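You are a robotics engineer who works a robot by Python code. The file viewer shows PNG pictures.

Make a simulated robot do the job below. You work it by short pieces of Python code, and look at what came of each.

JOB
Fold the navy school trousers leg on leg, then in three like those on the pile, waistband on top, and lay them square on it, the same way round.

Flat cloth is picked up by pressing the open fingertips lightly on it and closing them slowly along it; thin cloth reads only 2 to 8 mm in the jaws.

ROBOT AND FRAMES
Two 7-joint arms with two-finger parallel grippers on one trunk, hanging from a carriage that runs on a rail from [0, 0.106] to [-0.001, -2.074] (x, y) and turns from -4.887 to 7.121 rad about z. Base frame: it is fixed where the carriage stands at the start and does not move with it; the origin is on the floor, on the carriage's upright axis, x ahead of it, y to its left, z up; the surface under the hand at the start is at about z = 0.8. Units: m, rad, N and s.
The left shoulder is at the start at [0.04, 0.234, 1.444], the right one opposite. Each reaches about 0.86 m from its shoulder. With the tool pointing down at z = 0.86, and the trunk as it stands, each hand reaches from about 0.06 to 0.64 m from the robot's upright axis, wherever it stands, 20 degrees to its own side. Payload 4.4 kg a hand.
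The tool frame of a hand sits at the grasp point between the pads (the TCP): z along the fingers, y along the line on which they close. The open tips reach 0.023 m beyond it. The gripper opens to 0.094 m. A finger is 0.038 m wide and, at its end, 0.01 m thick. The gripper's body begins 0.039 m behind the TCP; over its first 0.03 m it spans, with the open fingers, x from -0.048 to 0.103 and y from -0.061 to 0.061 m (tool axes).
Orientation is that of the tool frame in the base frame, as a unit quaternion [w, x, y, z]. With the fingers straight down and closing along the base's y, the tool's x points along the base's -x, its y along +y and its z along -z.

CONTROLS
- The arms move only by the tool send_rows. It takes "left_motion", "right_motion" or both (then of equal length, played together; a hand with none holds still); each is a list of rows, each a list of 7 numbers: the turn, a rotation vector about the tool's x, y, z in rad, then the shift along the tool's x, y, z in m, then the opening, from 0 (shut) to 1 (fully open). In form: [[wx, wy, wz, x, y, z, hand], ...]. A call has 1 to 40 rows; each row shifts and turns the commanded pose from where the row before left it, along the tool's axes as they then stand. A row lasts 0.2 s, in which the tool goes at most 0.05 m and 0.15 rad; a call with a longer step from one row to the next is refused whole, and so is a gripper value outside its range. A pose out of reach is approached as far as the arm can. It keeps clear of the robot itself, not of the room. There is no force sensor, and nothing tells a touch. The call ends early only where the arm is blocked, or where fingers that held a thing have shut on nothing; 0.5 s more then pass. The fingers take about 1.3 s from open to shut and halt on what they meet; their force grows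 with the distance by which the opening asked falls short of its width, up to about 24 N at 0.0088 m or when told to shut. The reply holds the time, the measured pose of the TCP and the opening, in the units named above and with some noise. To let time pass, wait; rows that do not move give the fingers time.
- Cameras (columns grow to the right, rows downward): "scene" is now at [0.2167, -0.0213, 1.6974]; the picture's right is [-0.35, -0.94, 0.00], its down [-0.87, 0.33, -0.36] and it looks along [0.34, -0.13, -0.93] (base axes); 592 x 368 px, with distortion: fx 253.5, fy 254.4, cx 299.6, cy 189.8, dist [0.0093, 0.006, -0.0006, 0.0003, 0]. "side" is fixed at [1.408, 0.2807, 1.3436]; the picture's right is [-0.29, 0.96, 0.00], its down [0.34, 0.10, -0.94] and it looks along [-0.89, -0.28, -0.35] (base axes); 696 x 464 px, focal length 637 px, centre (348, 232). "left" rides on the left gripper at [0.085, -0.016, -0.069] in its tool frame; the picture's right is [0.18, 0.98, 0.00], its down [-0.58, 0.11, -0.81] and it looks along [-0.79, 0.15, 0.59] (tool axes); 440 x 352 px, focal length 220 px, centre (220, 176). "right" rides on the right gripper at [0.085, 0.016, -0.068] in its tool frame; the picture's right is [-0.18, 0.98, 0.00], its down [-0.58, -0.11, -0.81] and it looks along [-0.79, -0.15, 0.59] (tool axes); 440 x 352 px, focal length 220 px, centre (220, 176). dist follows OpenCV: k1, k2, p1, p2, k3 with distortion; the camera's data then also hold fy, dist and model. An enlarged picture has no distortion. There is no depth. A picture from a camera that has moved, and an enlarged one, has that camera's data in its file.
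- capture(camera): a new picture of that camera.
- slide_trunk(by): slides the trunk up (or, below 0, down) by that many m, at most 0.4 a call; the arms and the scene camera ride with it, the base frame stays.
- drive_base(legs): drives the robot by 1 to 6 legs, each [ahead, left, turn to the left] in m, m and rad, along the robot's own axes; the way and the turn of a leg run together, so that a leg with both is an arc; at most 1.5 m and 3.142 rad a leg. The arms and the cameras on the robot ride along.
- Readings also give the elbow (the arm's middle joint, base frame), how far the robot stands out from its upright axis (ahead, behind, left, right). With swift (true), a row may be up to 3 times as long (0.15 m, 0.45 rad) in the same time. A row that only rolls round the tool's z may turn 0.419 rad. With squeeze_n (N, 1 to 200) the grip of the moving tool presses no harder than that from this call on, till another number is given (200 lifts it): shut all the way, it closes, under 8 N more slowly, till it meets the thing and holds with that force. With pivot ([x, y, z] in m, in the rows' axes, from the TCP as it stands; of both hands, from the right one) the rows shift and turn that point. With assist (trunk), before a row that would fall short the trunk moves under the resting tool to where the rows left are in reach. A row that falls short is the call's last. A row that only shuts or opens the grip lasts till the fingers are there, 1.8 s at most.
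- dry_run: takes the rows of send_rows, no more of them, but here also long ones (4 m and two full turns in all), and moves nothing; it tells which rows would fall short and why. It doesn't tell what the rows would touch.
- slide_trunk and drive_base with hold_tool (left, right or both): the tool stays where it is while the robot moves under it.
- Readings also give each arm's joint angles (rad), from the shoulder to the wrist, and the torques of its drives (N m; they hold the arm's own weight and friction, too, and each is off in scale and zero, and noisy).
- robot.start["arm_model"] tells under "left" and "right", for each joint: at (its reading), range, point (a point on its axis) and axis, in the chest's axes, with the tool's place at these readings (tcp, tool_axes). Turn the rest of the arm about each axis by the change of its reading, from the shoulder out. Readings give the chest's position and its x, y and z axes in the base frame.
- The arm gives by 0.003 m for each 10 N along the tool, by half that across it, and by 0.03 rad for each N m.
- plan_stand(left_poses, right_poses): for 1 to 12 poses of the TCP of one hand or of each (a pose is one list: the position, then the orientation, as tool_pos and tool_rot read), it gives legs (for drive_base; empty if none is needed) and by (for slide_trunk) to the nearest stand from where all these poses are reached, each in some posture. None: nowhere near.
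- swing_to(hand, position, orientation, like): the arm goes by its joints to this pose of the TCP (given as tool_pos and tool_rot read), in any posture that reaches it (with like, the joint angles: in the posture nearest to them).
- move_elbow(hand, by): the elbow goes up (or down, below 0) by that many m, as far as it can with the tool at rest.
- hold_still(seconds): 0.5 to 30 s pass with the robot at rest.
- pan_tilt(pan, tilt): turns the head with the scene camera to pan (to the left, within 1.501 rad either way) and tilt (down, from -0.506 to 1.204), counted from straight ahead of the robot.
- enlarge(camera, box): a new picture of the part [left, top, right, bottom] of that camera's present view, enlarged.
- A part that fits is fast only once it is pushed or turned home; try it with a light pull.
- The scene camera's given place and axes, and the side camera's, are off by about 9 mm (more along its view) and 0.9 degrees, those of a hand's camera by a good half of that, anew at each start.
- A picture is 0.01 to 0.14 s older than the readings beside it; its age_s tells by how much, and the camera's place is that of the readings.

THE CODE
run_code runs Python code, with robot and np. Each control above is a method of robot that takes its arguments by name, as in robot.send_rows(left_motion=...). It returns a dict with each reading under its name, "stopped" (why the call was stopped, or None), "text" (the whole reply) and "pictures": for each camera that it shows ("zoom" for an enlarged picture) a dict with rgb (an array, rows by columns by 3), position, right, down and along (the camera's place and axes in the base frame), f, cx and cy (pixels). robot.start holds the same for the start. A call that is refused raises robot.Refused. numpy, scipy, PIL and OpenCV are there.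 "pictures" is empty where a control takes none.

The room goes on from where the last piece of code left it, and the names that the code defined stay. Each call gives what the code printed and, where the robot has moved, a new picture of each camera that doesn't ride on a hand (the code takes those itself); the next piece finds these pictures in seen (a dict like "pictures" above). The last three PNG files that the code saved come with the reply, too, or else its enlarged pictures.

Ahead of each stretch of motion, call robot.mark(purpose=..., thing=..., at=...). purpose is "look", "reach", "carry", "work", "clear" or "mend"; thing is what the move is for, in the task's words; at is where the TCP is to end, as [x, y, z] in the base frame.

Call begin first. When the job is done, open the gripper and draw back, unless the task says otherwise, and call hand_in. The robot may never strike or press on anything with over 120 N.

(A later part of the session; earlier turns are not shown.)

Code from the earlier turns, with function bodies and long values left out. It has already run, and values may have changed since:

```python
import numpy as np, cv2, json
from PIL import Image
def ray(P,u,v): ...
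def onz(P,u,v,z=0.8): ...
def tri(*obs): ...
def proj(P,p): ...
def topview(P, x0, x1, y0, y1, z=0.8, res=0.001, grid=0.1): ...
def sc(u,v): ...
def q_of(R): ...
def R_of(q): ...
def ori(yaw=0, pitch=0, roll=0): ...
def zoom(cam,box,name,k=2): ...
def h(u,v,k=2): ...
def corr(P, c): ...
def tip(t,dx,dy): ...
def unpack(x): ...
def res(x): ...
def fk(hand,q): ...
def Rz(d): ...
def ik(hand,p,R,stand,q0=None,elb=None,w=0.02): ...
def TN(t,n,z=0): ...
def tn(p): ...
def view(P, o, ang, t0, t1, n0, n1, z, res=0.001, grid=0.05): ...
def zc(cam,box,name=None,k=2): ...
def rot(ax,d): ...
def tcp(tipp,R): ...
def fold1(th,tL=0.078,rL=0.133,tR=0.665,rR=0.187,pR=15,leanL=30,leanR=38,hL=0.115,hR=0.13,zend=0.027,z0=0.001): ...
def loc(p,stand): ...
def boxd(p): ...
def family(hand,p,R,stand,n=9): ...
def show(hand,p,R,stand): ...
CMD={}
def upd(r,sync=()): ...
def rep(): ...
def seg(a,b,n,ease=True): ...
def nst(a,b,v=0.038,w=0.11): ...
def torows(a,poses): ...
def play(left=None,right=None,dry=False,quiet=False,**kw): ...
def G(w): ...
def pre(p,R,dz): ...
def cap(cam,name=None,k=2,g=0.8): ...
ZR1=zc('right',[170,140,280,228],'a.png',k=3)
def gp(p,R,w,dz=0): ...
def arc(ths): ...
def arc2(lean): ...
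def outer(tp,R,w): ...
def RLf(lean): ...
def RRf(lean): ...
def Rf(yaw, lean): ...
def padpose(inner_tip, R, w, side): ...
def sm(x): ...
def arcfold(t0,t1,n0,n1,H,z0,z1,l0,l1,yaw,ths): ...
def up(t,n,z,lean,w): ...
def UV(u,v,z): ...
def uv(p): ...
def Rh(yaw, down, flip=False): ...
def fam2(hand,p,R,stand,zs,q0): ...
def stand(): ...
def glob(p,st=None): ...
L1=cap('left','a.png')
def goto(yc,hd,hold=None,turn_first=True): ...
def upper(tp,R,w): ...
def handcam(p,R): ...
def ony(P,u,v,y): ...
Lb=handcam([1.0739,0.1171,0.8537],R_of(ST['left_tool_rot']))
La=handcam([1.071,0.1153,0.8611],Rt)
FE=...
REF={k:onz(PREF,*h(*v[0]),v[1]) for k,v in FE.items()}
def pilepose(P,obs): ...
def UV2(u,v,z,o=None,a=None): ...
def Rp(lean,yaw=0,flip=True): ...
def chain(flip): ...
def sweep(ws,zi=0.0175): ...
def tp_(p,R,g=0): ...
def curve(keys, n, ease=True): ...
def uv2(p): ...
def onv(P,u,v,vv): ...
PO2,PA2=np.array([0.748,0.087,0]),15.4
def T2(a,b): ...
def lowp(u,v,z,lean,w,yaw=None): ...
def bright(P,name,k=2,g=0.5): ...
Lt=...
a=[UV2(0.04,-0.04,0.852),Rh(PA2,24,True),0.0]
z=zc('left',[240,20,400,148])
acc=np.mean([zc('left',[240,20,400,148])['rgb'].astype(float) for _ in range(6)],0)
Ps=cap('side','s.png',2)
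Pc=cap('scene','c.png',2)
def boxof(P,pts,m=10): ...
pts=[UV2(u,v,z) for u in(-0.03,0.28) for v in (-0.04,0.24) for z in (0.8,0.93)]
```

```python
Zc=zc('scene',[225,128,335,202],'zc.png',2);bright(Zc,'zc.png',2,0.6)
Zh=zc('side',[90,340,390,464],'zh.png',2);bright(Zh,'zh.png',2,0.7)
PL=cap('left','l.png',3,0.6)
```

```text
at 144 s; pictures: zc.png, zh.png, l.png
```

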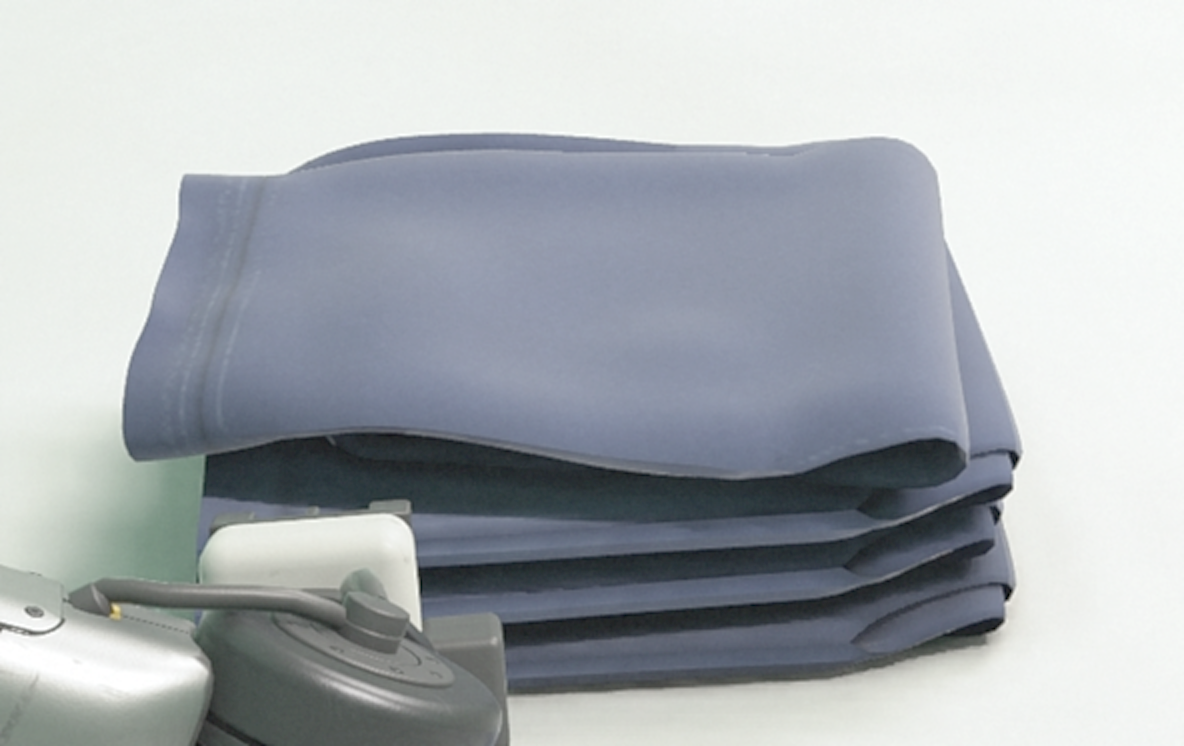

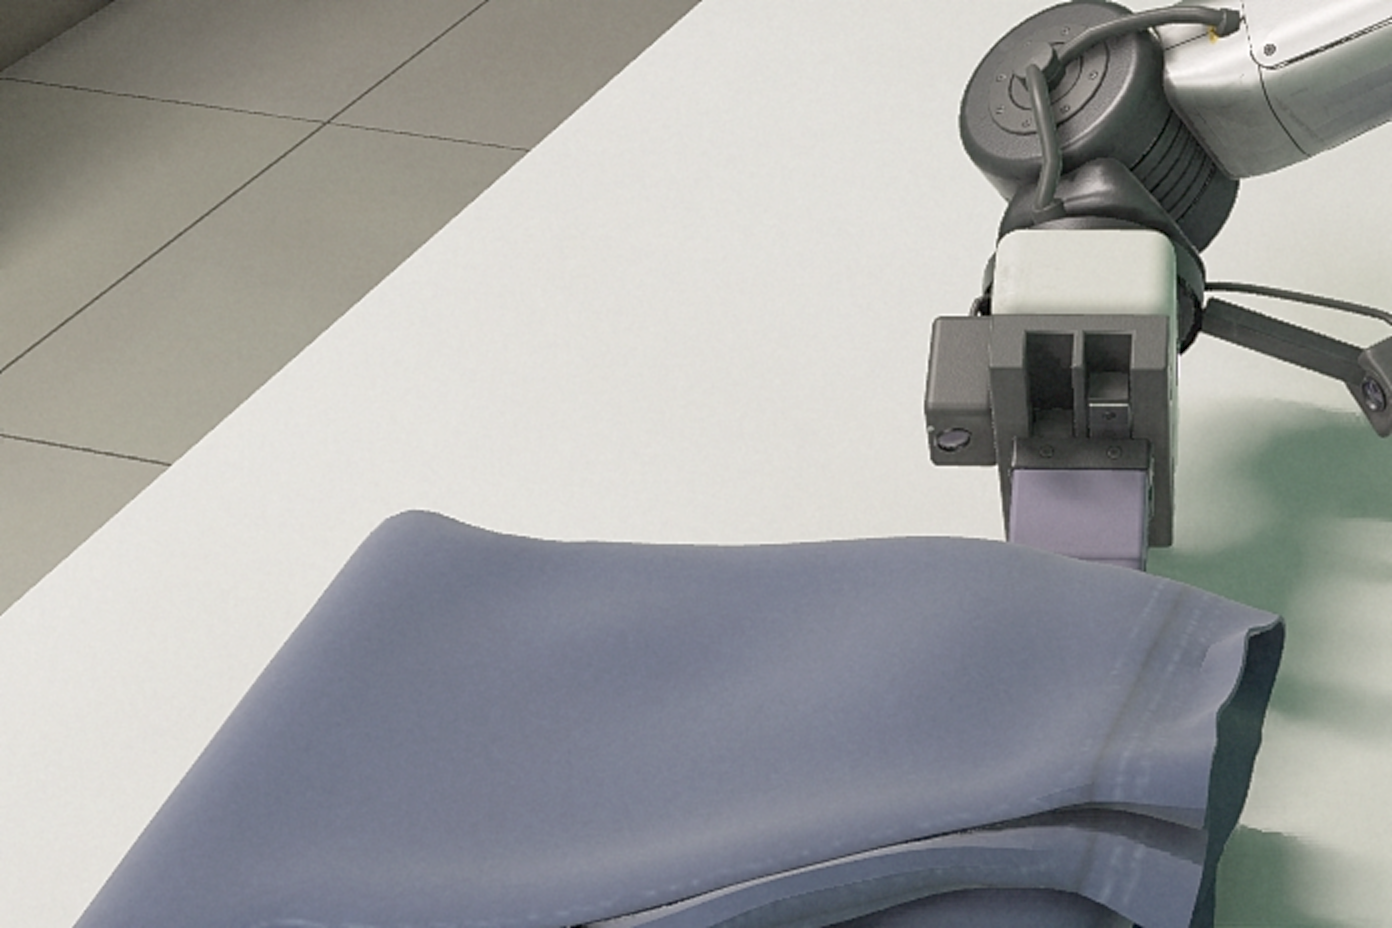

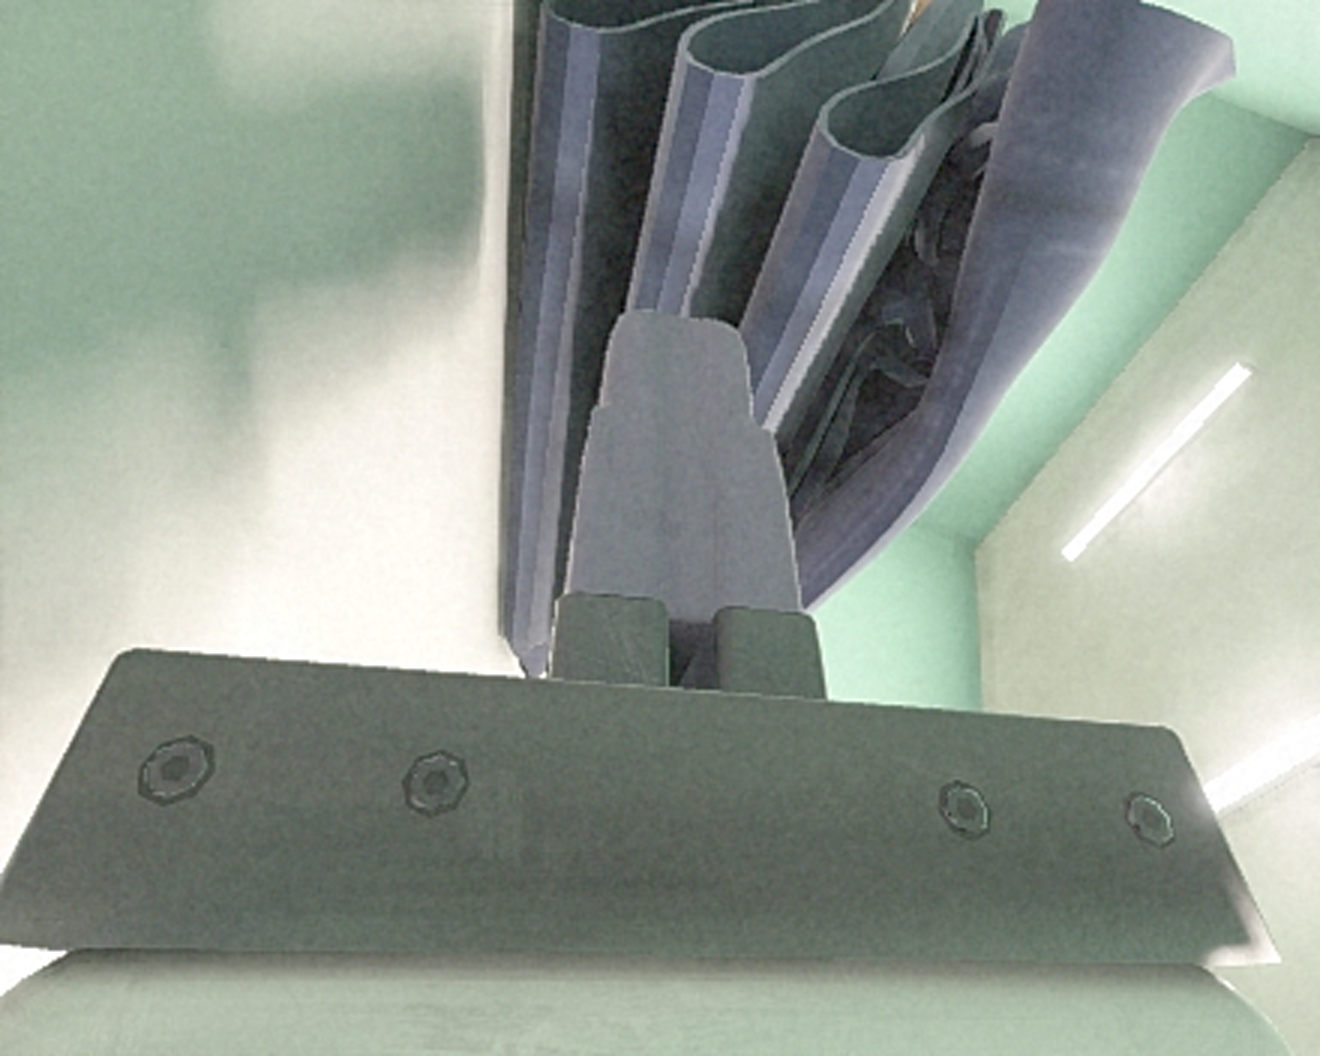

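```python
acc=[]
for i in range(6):
    Z=zc('left',[240,0,390,190]);acc.append(Z['rgb'].astype(float))
im=np.mean(acc,0);print(im.shape)
im=np.clip(im/110.,0,1)**0.6*255
im=np.rot90(im.astype(np.uint8),1)
Image.fromarray(cv2.resize(np.ascontiguousarray(im),None,fx=3,fy=3,interpolation=cv2.INTER_CUBIC)).save('l.png')
ZL=Z
acc=[]
for i in range(6):
    Z=zc('scene',[232,158,292,190]);acc.append(Z['rgb'].astype(float))
im=np.mean(acc,0);im=np.clip(im/130.,0,1)**0.6*255
Image.fromarray(cv2.resize(im.astype(np.uint8),None,fx=2,fy=2,interpolation=cv2.INTER_CUBIC)).save('zc2.png');Zc2=Z
```

```text
(352, 440, 3)
at 144 s; pictures: l.png, zc2.png
```

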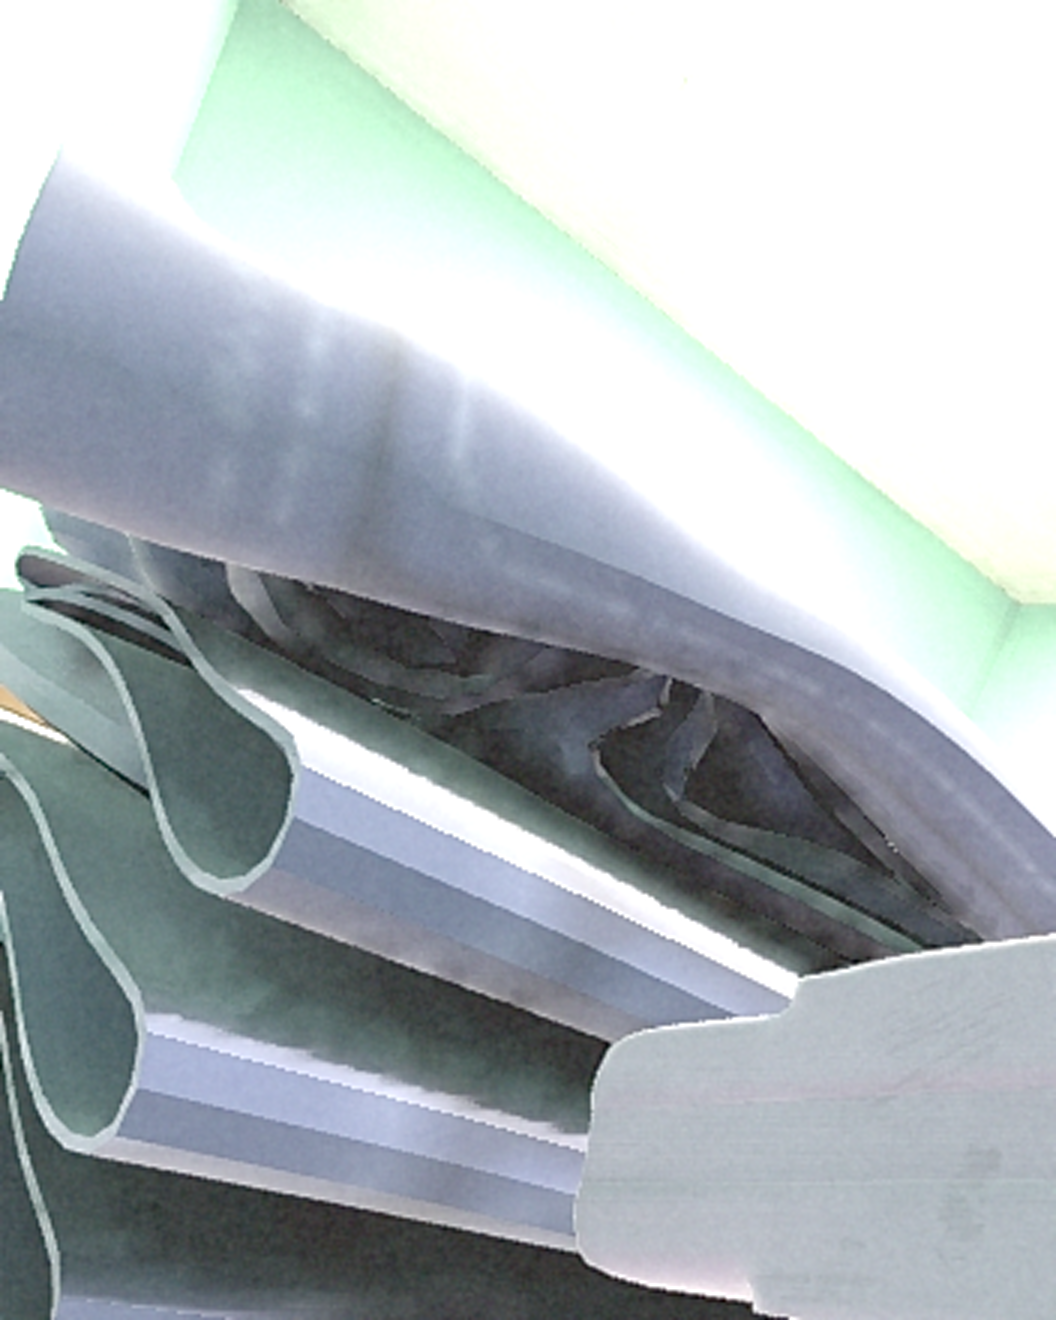

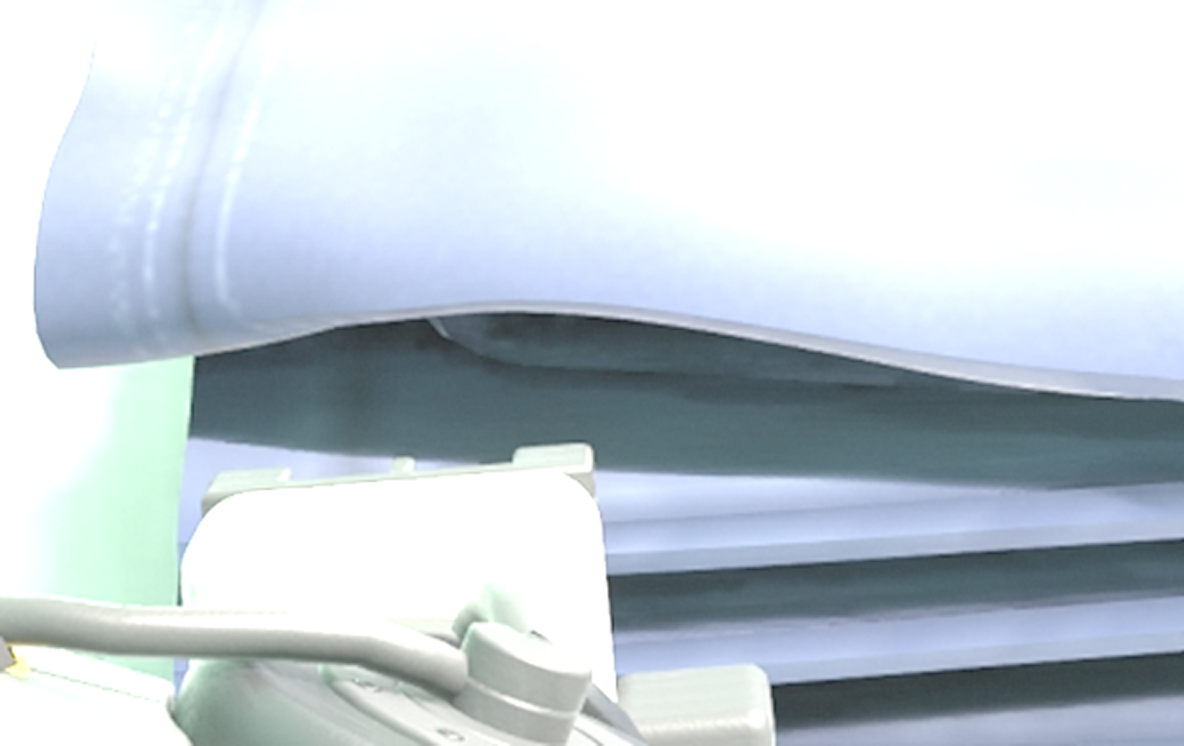

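```python
for k,v in list(globals().items()):
    if isinstance(v,dict) and 'rgb' in v and 'position' in v:
        p=np.array(v['position'])
        if p[2]<1.15 and p[0]>0.55: print(k,v['rgb'].shape,np.round(uv2(p),3),np.round(v['along'],2),round(v['f']))
    if isinstance(v,list) and v and isinstance(v[0],dict) and 'rgb' in v[0]: print('list',k,len(v),[np.round(uv2(np.array(x['position'])),3) for x in v])
```

```text
z (352, 440, 3) [-0.038 -0.102  0.864] [ 0.79 -0.61 -0.1 ] 606
PL (352, 440, 3) [-0.038 -0.102  0.864] [ 0.79 -0.61 -0.1 ] 220
L1 (352, 440, 3) [-0.073  0.067  1.098] [ 0.65 -0.74 -0.16] 220
R1 (352, 440, 3) [ 0.21  -0.17   0.998] [ 0.42  0.68 -0.6 ] 220
ZR1 (352, 440, 3) [-0.167  0.032  0.961] [ 0.86 -0.41 -0.31] 881
Lc (352, 440, 3) [-0.038 -0.102  0.864] [ 0.79 -0.61 -0.1 ] 220
Lb (352, 440, 3) [-0.031  0.277  0.871] [ 0.65 -0.74 -0.15] 220
La (352, 440, 3) [-0.03   0.274  0.88 ] [ 0.65 -0.74 -0.17] 220
Lt (352, 440, 3) [-0.048 -0.075  1.082] [ 0.78 -0.2  -0.59] 220
ZL (352, 440, 3) [-0.038 -0.102  0.864] [ 0.79 -0.61 -0.1 ] 408
at 144 s; pictures: none, as the robot has not moved
```

```python
def show(P,name,k=3,top=160.,g=0.6,rot=0):
    im=(np.clip(P['rgb']/top,0,1)**g*255).astype(np.uint8)
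    im=np.ascontiguousarray(np.rot90(im,rot))
    Image.fromarray(cv2.resize(im,None,fx=k,fy=k,interpolation=cv2.INTER_CUBIC)).save(name)
show(Lb,'a.png');show(La,'b.png');show(ZR1,'c.png')
```

```text
at 144 s; pictures: a.png, b.png, c.png
```

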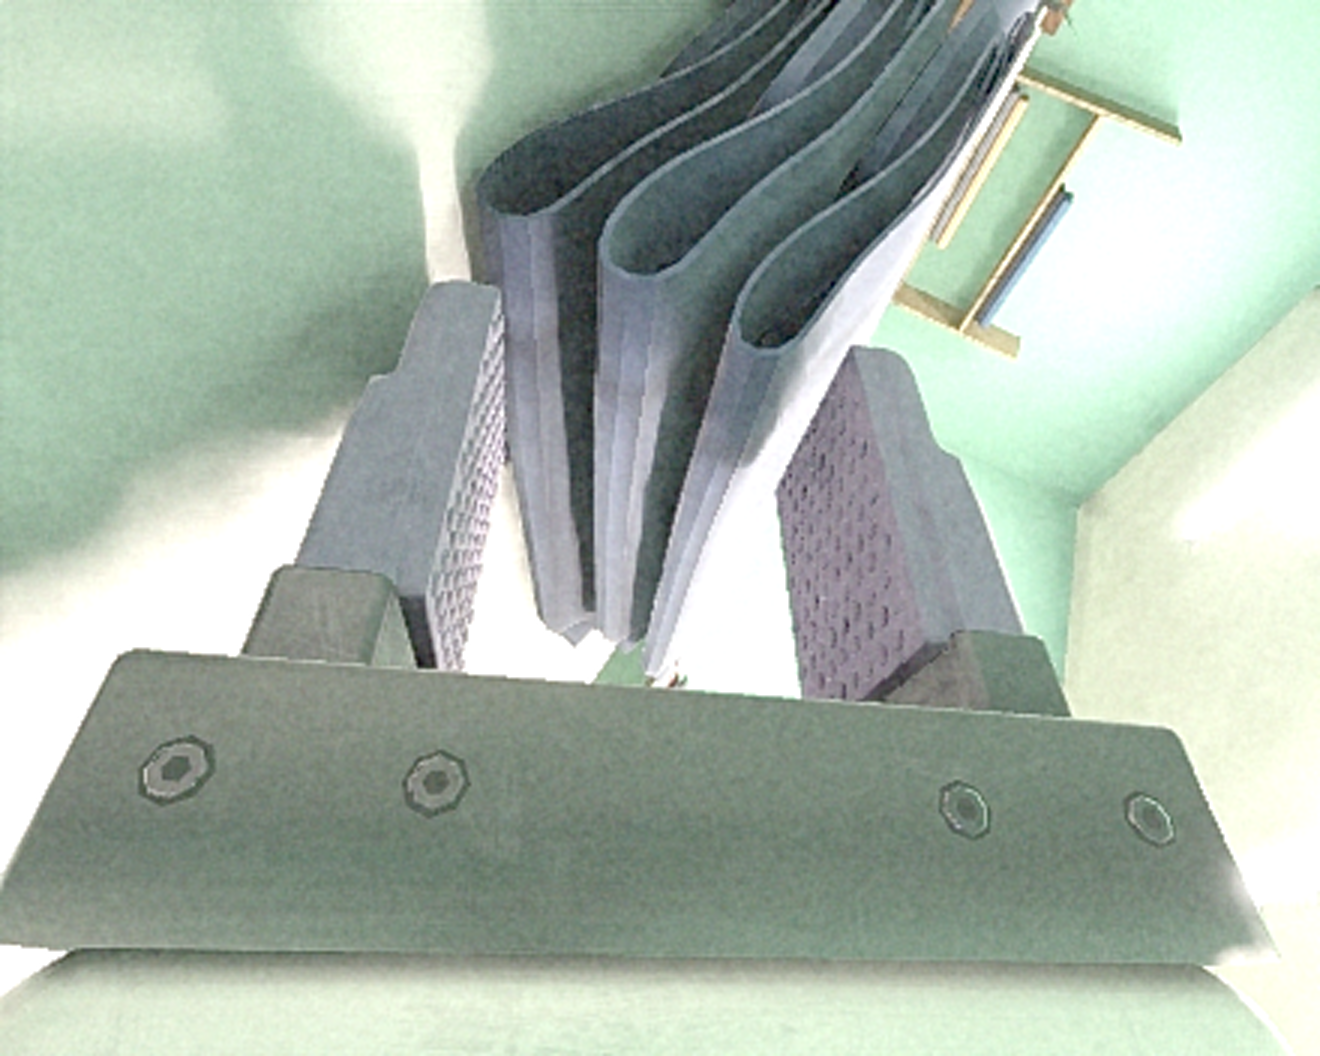

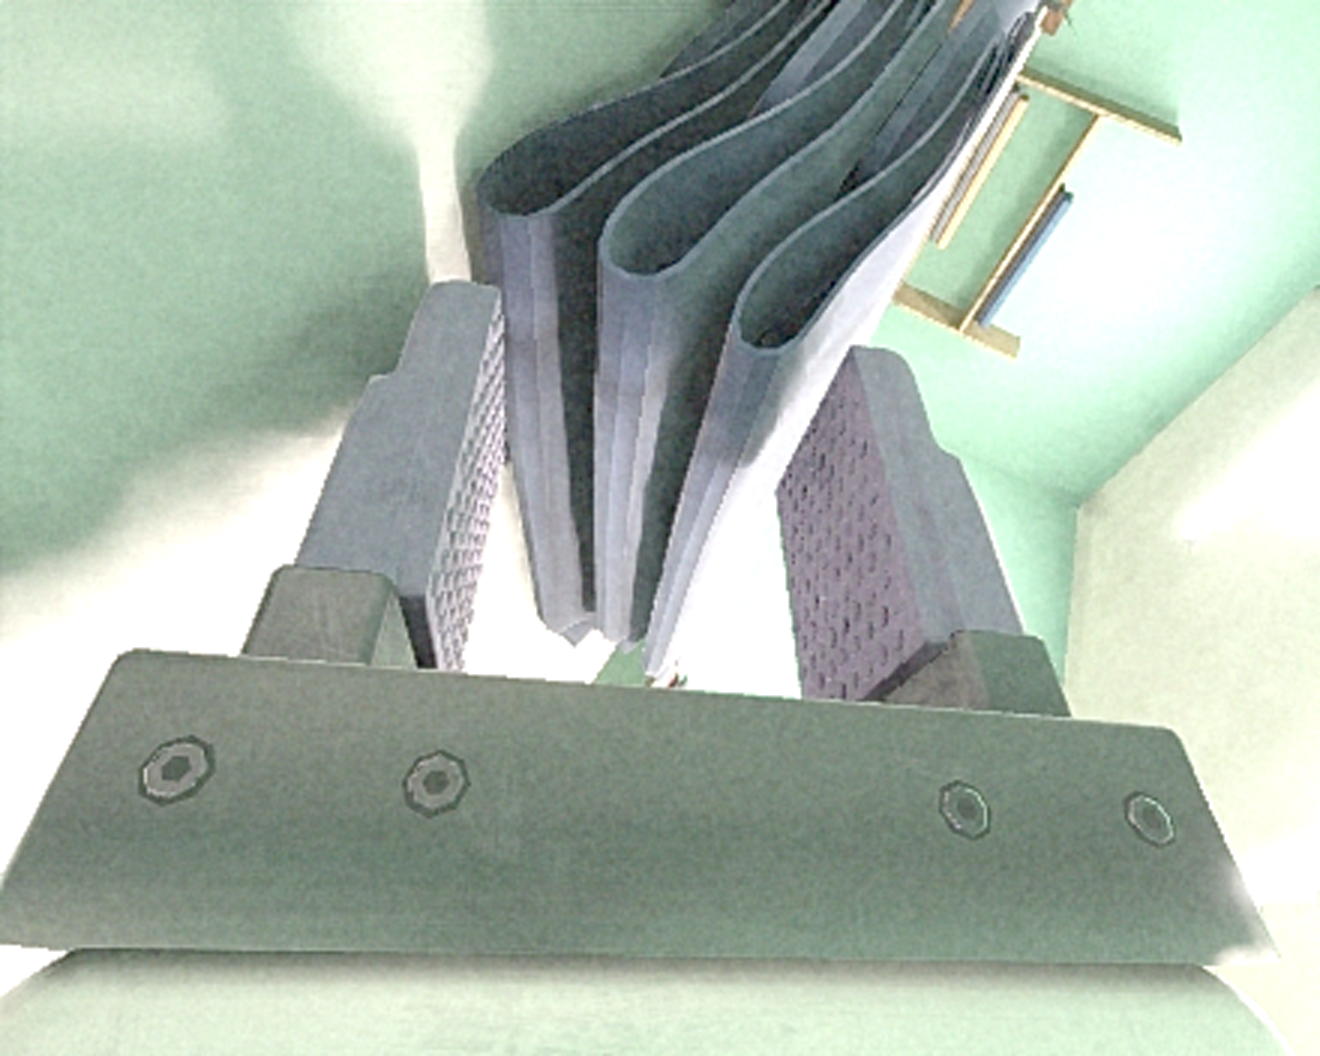

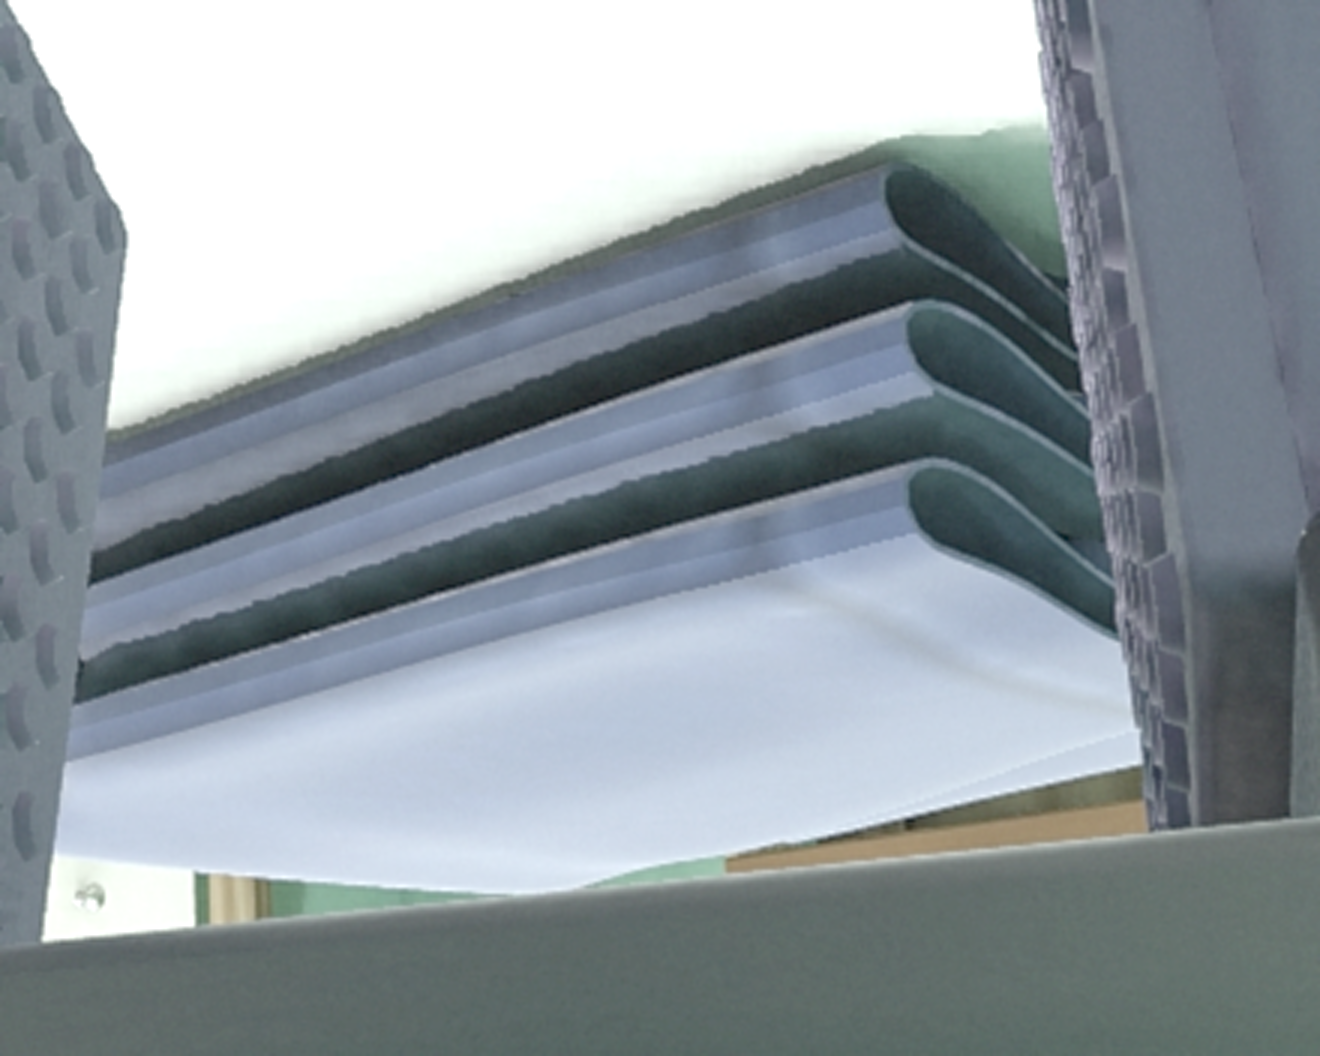

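```python
show(Lt,'a.png',3,220);show(L1,'b.png',3,220)
acc=[]
for i in range(6):
    Z=zc('side',[270,385,380,464]);acc.append(Z['rgb'].astype(float))
Z['rgb']=np.mean(acc,0);show(Z,'c.png',2,130);Zh2=Z
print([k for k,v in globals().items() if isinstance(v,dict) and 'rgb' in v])
```

```text
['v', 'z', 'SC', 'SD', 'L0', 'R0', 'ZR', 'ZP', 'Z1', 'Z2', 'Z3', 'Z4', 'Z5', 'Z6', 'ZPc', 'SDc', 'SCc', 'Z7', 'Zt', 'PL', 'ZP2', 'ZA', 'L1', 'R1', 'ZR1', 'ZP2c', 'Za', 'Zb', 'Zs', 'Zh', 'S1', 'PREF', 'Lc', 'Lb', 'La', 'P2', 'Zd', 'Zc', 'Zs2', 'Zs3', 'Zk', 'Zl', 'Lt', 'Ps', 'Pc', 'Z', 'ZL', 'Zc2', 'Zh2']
at 144 s; pictures: a.png, b.png, c.png
```

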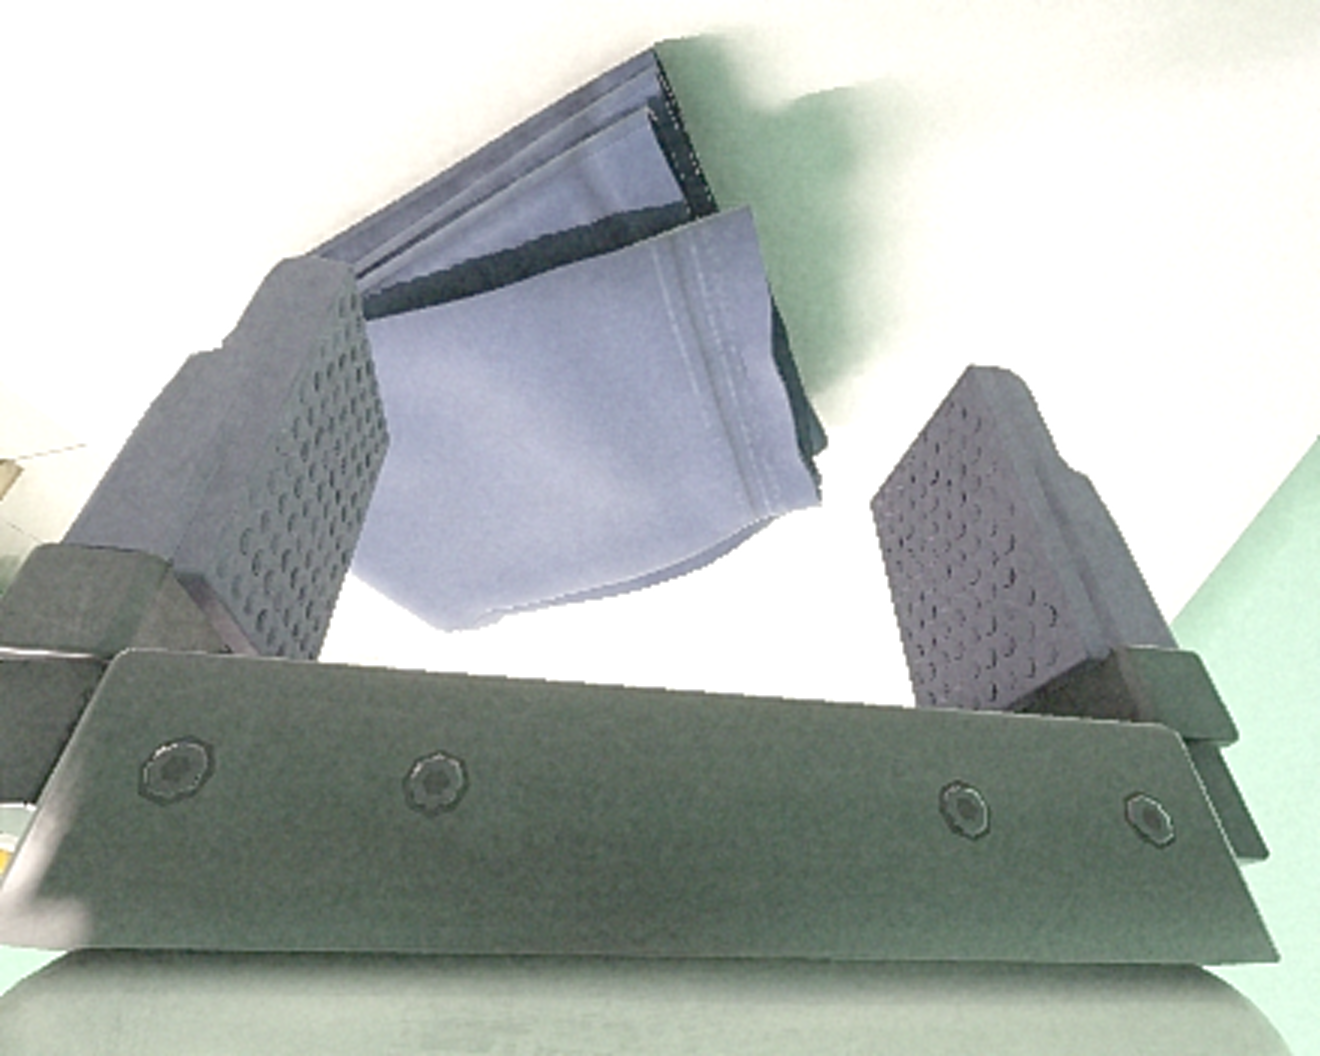

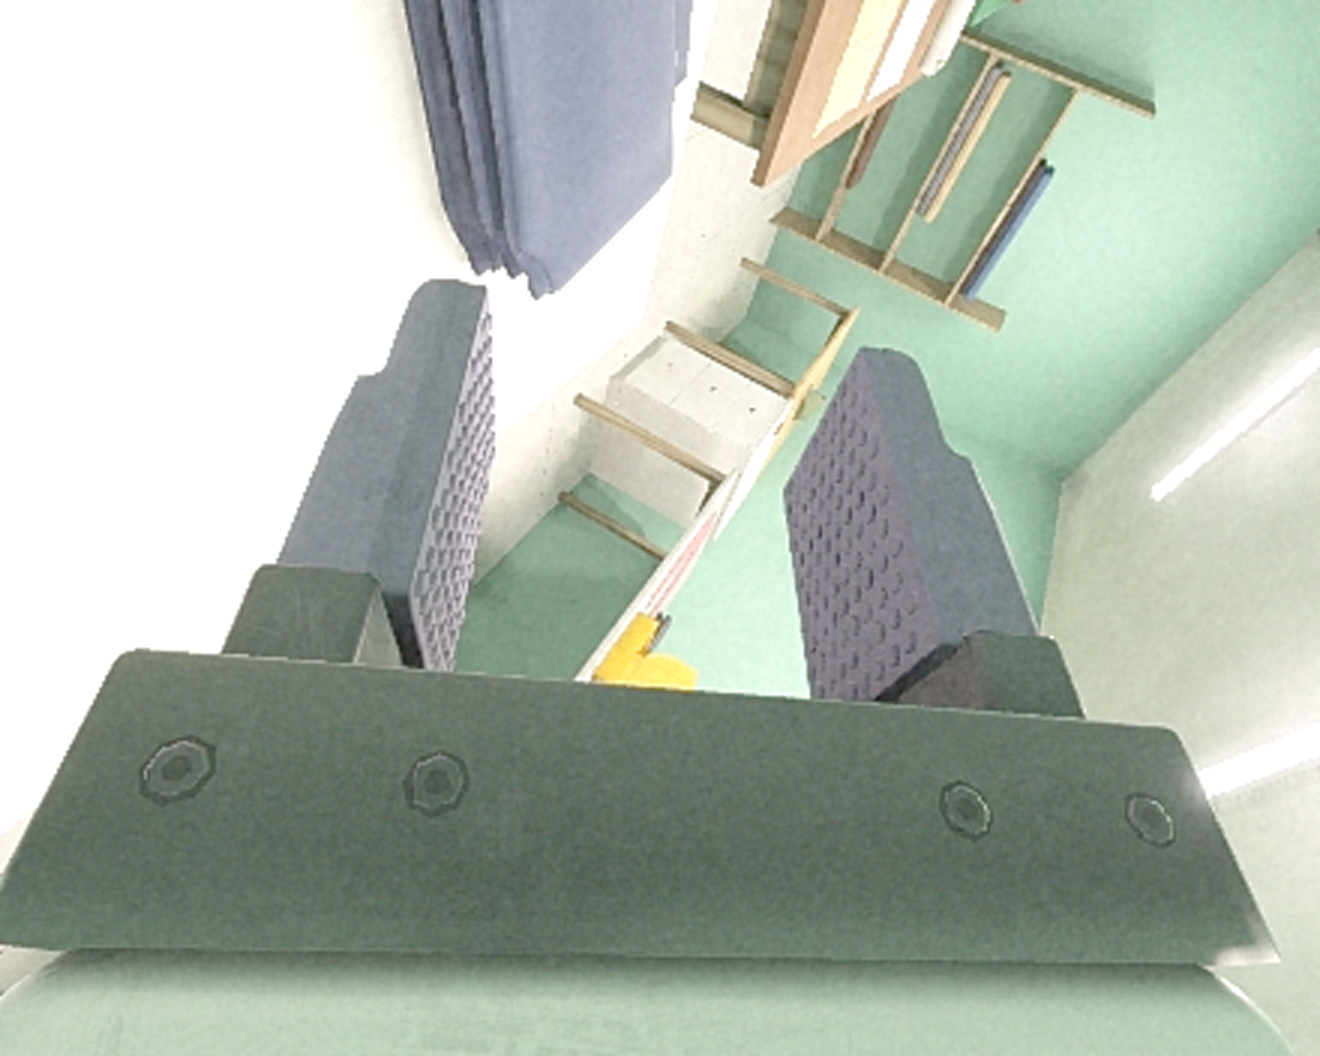

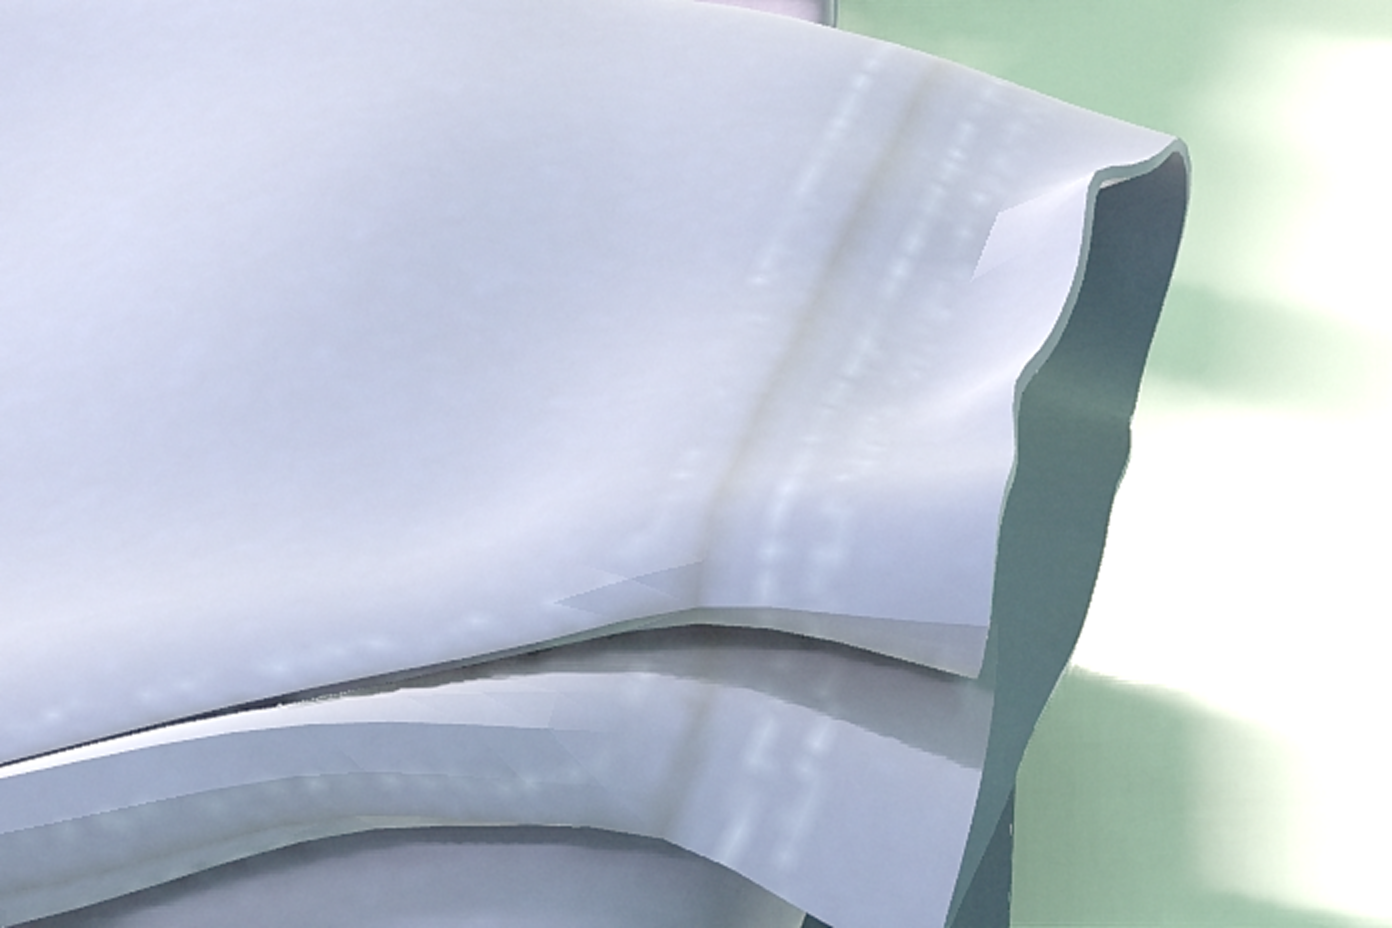

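```python
def zl(X,Y): return (439-((Y+0.5)/3-0.5),(X+0.5)/3-0.5)
def rayuv(P,u,v):
    d=np.array(P['along'])+np.array(P['right'])*(u-P['cx'])/P['f']+np.array(P['down'])*(v-P['cy'])/P['f']
    o=uv2(np.array(P['position']));e=uv2(np.array(P['position'])+d);return o,e-o
for nm,p in dict(A=(595,755),B=(665,690),C=(430,712),D=(232,570),E=(140,540),bot=(900,945),A2=(672,795),crease_under=(300,580),crease_under2=(640,668)).items():
    o,d=rayuv(ZL,*zl(*p));print(nm,[np.round(o+d*(vv-o[1])/d[1],3).tolist() for vv in (0.03,0.05,0.07,0.10,0.14)])
for p in [(430,320),(500,365),(700,378),(900,385)]:
    o,d=rayuv(Zc2,*h(*p));print(p,[np.round(o+d*(z-o[2])/d[2],3).tolist() for z in (0.868,0.878,0.888)])
```

```text
A [[0.038, 0.03, 0.875], [0.05, 0.05, 0.876], [0.061, 0.07, 0.878], [0.078, 0.1, 0.88], [0.101, 0.14, 0.883]]
B [[0.043, 0.03, 0.885], [0.055, 0.05, 0.888], [0.067, 0.07, 0.891], [0.085, 0.1, 0.896], [0.11, 0.14, 0.902]]
C [[0.02, 0.03, 0.87], [0.029, 0.05, 0.871], [0.038, 0.07, 0.872], [0.051, 0.1, 0.873], [0.068, 0.14, 0.875]]
D [[0.0, 0.03, 0.873], [0.006, 0.05, 0.874], [0.012, 0.07, 0.876], [0.02, 0.1, 0.878], [0.032, 0.14, 0.88]]
E [[-0.007, 0.03, 0.871], [-0.002, 0.05, 0.873], [0.003, 0.07, 0.874], [0.01, 0.1, 0.875], [0.019, 0.14, 0.877]]
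bot [[0.094, 0.03, 0.873], [0.114, 0.05, 0.874], [0.134, 0.07, 0.875], [0.164, 0.1, 0.877], [0.204, 0.14, 0.879]]
A2 [[0.049, 0.03, 0.875], [0.062, 0.05, 0.877], [0.075, 0.07, 0.878], [0.095, 0.1, 0.881], [0.121, 0.14, 0.884]]
crease_under [[0.005, 0.03, 0.875], [0.012, 0.05, 0.877], [0.018, 0.07, 0.879], [0.028, 0.1, 0.881], [0.041, 0.14, 0.884]]
crease_under2 [[0.039, 0.03, 0.886], [0.05, 0.05, 0.889], [0.062, 0.07, 0.892], [0.079, 0.1, 0.897], [0.103, 0.14, 0.903]]
(430, 320) [[0.041, 0.049, 0.868], [0.043, 0.033, 0.878], [0.044, 0.016, 0.888]]
(500, 365) [[0.053, 0.034, 0.868], [0.053, 0.018, 0.878], [0.054, 0.002, 0.888]]
(700, 378) [[0.084, 0.025, 0.868], [0.084, 0.01, 0.878], [0.084, -0.006, 0.888]]
(900, 385) [[0.115, 0.019, 0.868], [0.114, 0.003, 0.878], [0.114, -0.012, 0.888]]
at 144 s; pictures: none, as the robot has not moved
```

```python
acc=[]
for i in range(6):
    Z=zc('scene',[283,160,333,192]);acc.append(Z['rgb'].astype(float))
Z['rgb']=np.mean(acc,0);show(Z,'a.png',2,150);Zc3=Z
acc=[]
for i in range(4):
    Z=zc('side',[130,360,260,440]);acc.append(Z['rgb'].astype(float))
Z['rgb']=np.mean(acc,0);show(Z,'b.png',2,200);Zh3=Z
for p in [(740,478),(815,470),(850,452),(920,438),(968,465),(920,486),(870,485),(865,510),(1010,490),(1018,455)]:
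    o,d=rayuv(Zc,*h(*p));print(p,[np.round(o+d*(z-o[2])/d[2],3).tolist() for z in (0.856,0.866,0.876,0.886,0.896)])
for p in [(415,510),(375,528),(480,527),(560,541),(700,546),(930,536)]:
    o,d=rayuv(Zh,*h(*p));print(p,[np.round(o+d*(z-o[2])/d[2],3).tolist() for z in (0.866,0.876,0.886,0.896)])
```

```text
(740, 478) [[0.169, 0.026, 0.856], [0.167, 0.01, 0.866], [0.165, -0.005, 0.876], [0.164, -0.02, 0.886], [0.162, -0.036, 0.896]]
(815, 470) [[0.193, 0.027, 0.856], [0.191, 0.012, 0.866], [0.188, -0.004, 0.876], [0.186, -0.019, 0.886], [0.184, -0.035, 0.896]]
(850, 452) [[0.206, 0.036, 0.856], [0.203, 0.02, 0.866], [0.201, 0.005, 0.876], [0.198, -0.011, 0.886], [0.195, -0.026, 0.896]]
(920, 438) [[0.23, 0.041, 0.856], [0.227, 0.026, 0.866], [0.223, 0.01, 0.876], [0.22, -0.006, 0.886], [0.217, -0.022, 0.896]]
(968, 465) [[0.242, 0.023, 0.856], [0.239, 0.008, 0.866], [0.235, -0.007, 0.876], [0.231, -0.023, 0.886], [0.228, -0.038, 0.896]]
(920, 486) [[0.225, 0.013, 0.856], [0.222, -0.002, 0.866], [0.218, -0.017, 0.876], [0.215, -0.032, 0.886], [0.212, -0.047, 0.896]]
(870, 485) [[0.209, 0.016, 0.856], [0.206, 0.001, 0.866], [0.204, -0.014, 0.876], [0.201, -0.029, 0.886], [0.198, -0.045, 0.896]]
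(865, 510) [[0.205, 0.002, 0.856], [0.203, -0.013, 0.866], [0.2, -0.027, 0.876], [0.197, -0.042, 0.886], [0.194, -0.057, 0.896]]
(1010, 490) [[0.252, 0.007, 0.856], [0.248, -0.008, 0.866], [0.245, -0.023, 0.876], [0.241, -0.038, 0.886], [0.237, -0.053, 0.896]]
(1018, 455) [[0.259, 0.027, 0.856], [0.255, 0.012, 0.866], [0.251, -0.004, 0.876], [0.247, -0.019, 0.886], [0.243, -0.035, 0.896]]
(415, 510) [[0.236, -0.05, 0.866], [0.231, -0.035, 0.876], [0.226, -0.019, 0.886], [0.22, -0.004, 0.896]]
(375, 528) [[0.245, -0.041, 0.866], [0.24, -0.025, 0.876], [0.234, -0.01, 0.886], [0.229, 0.005, 0.896]]
(480, 527) [[0.214, -0.041, 0.866], [0.21, -0.026, 0.876], [0.205, -0.011, 0.886], [0.2, 0.004, 0.896]]
(560, 541) [[0.19, -0.035, 0.866], [0.185, -0.02, 0.876], [0.181, -0.005, 0.886], [0.177, 0.01, 0.896]]
(700, 546) [[0.149, -0.033, 0.866], [0.145, -0.018, 0.876], [0.142, -0.003, 0.886], [0.139, 0.012, 0.896]]
(930, 536) [[0.083, -0.039, 0.866], [0.081, -0.024, 0.876], [0.079, -0.009, 0.886], [0.077, 0.006, 0.896]]
at 144 s; pictures: a.png, b.png
```

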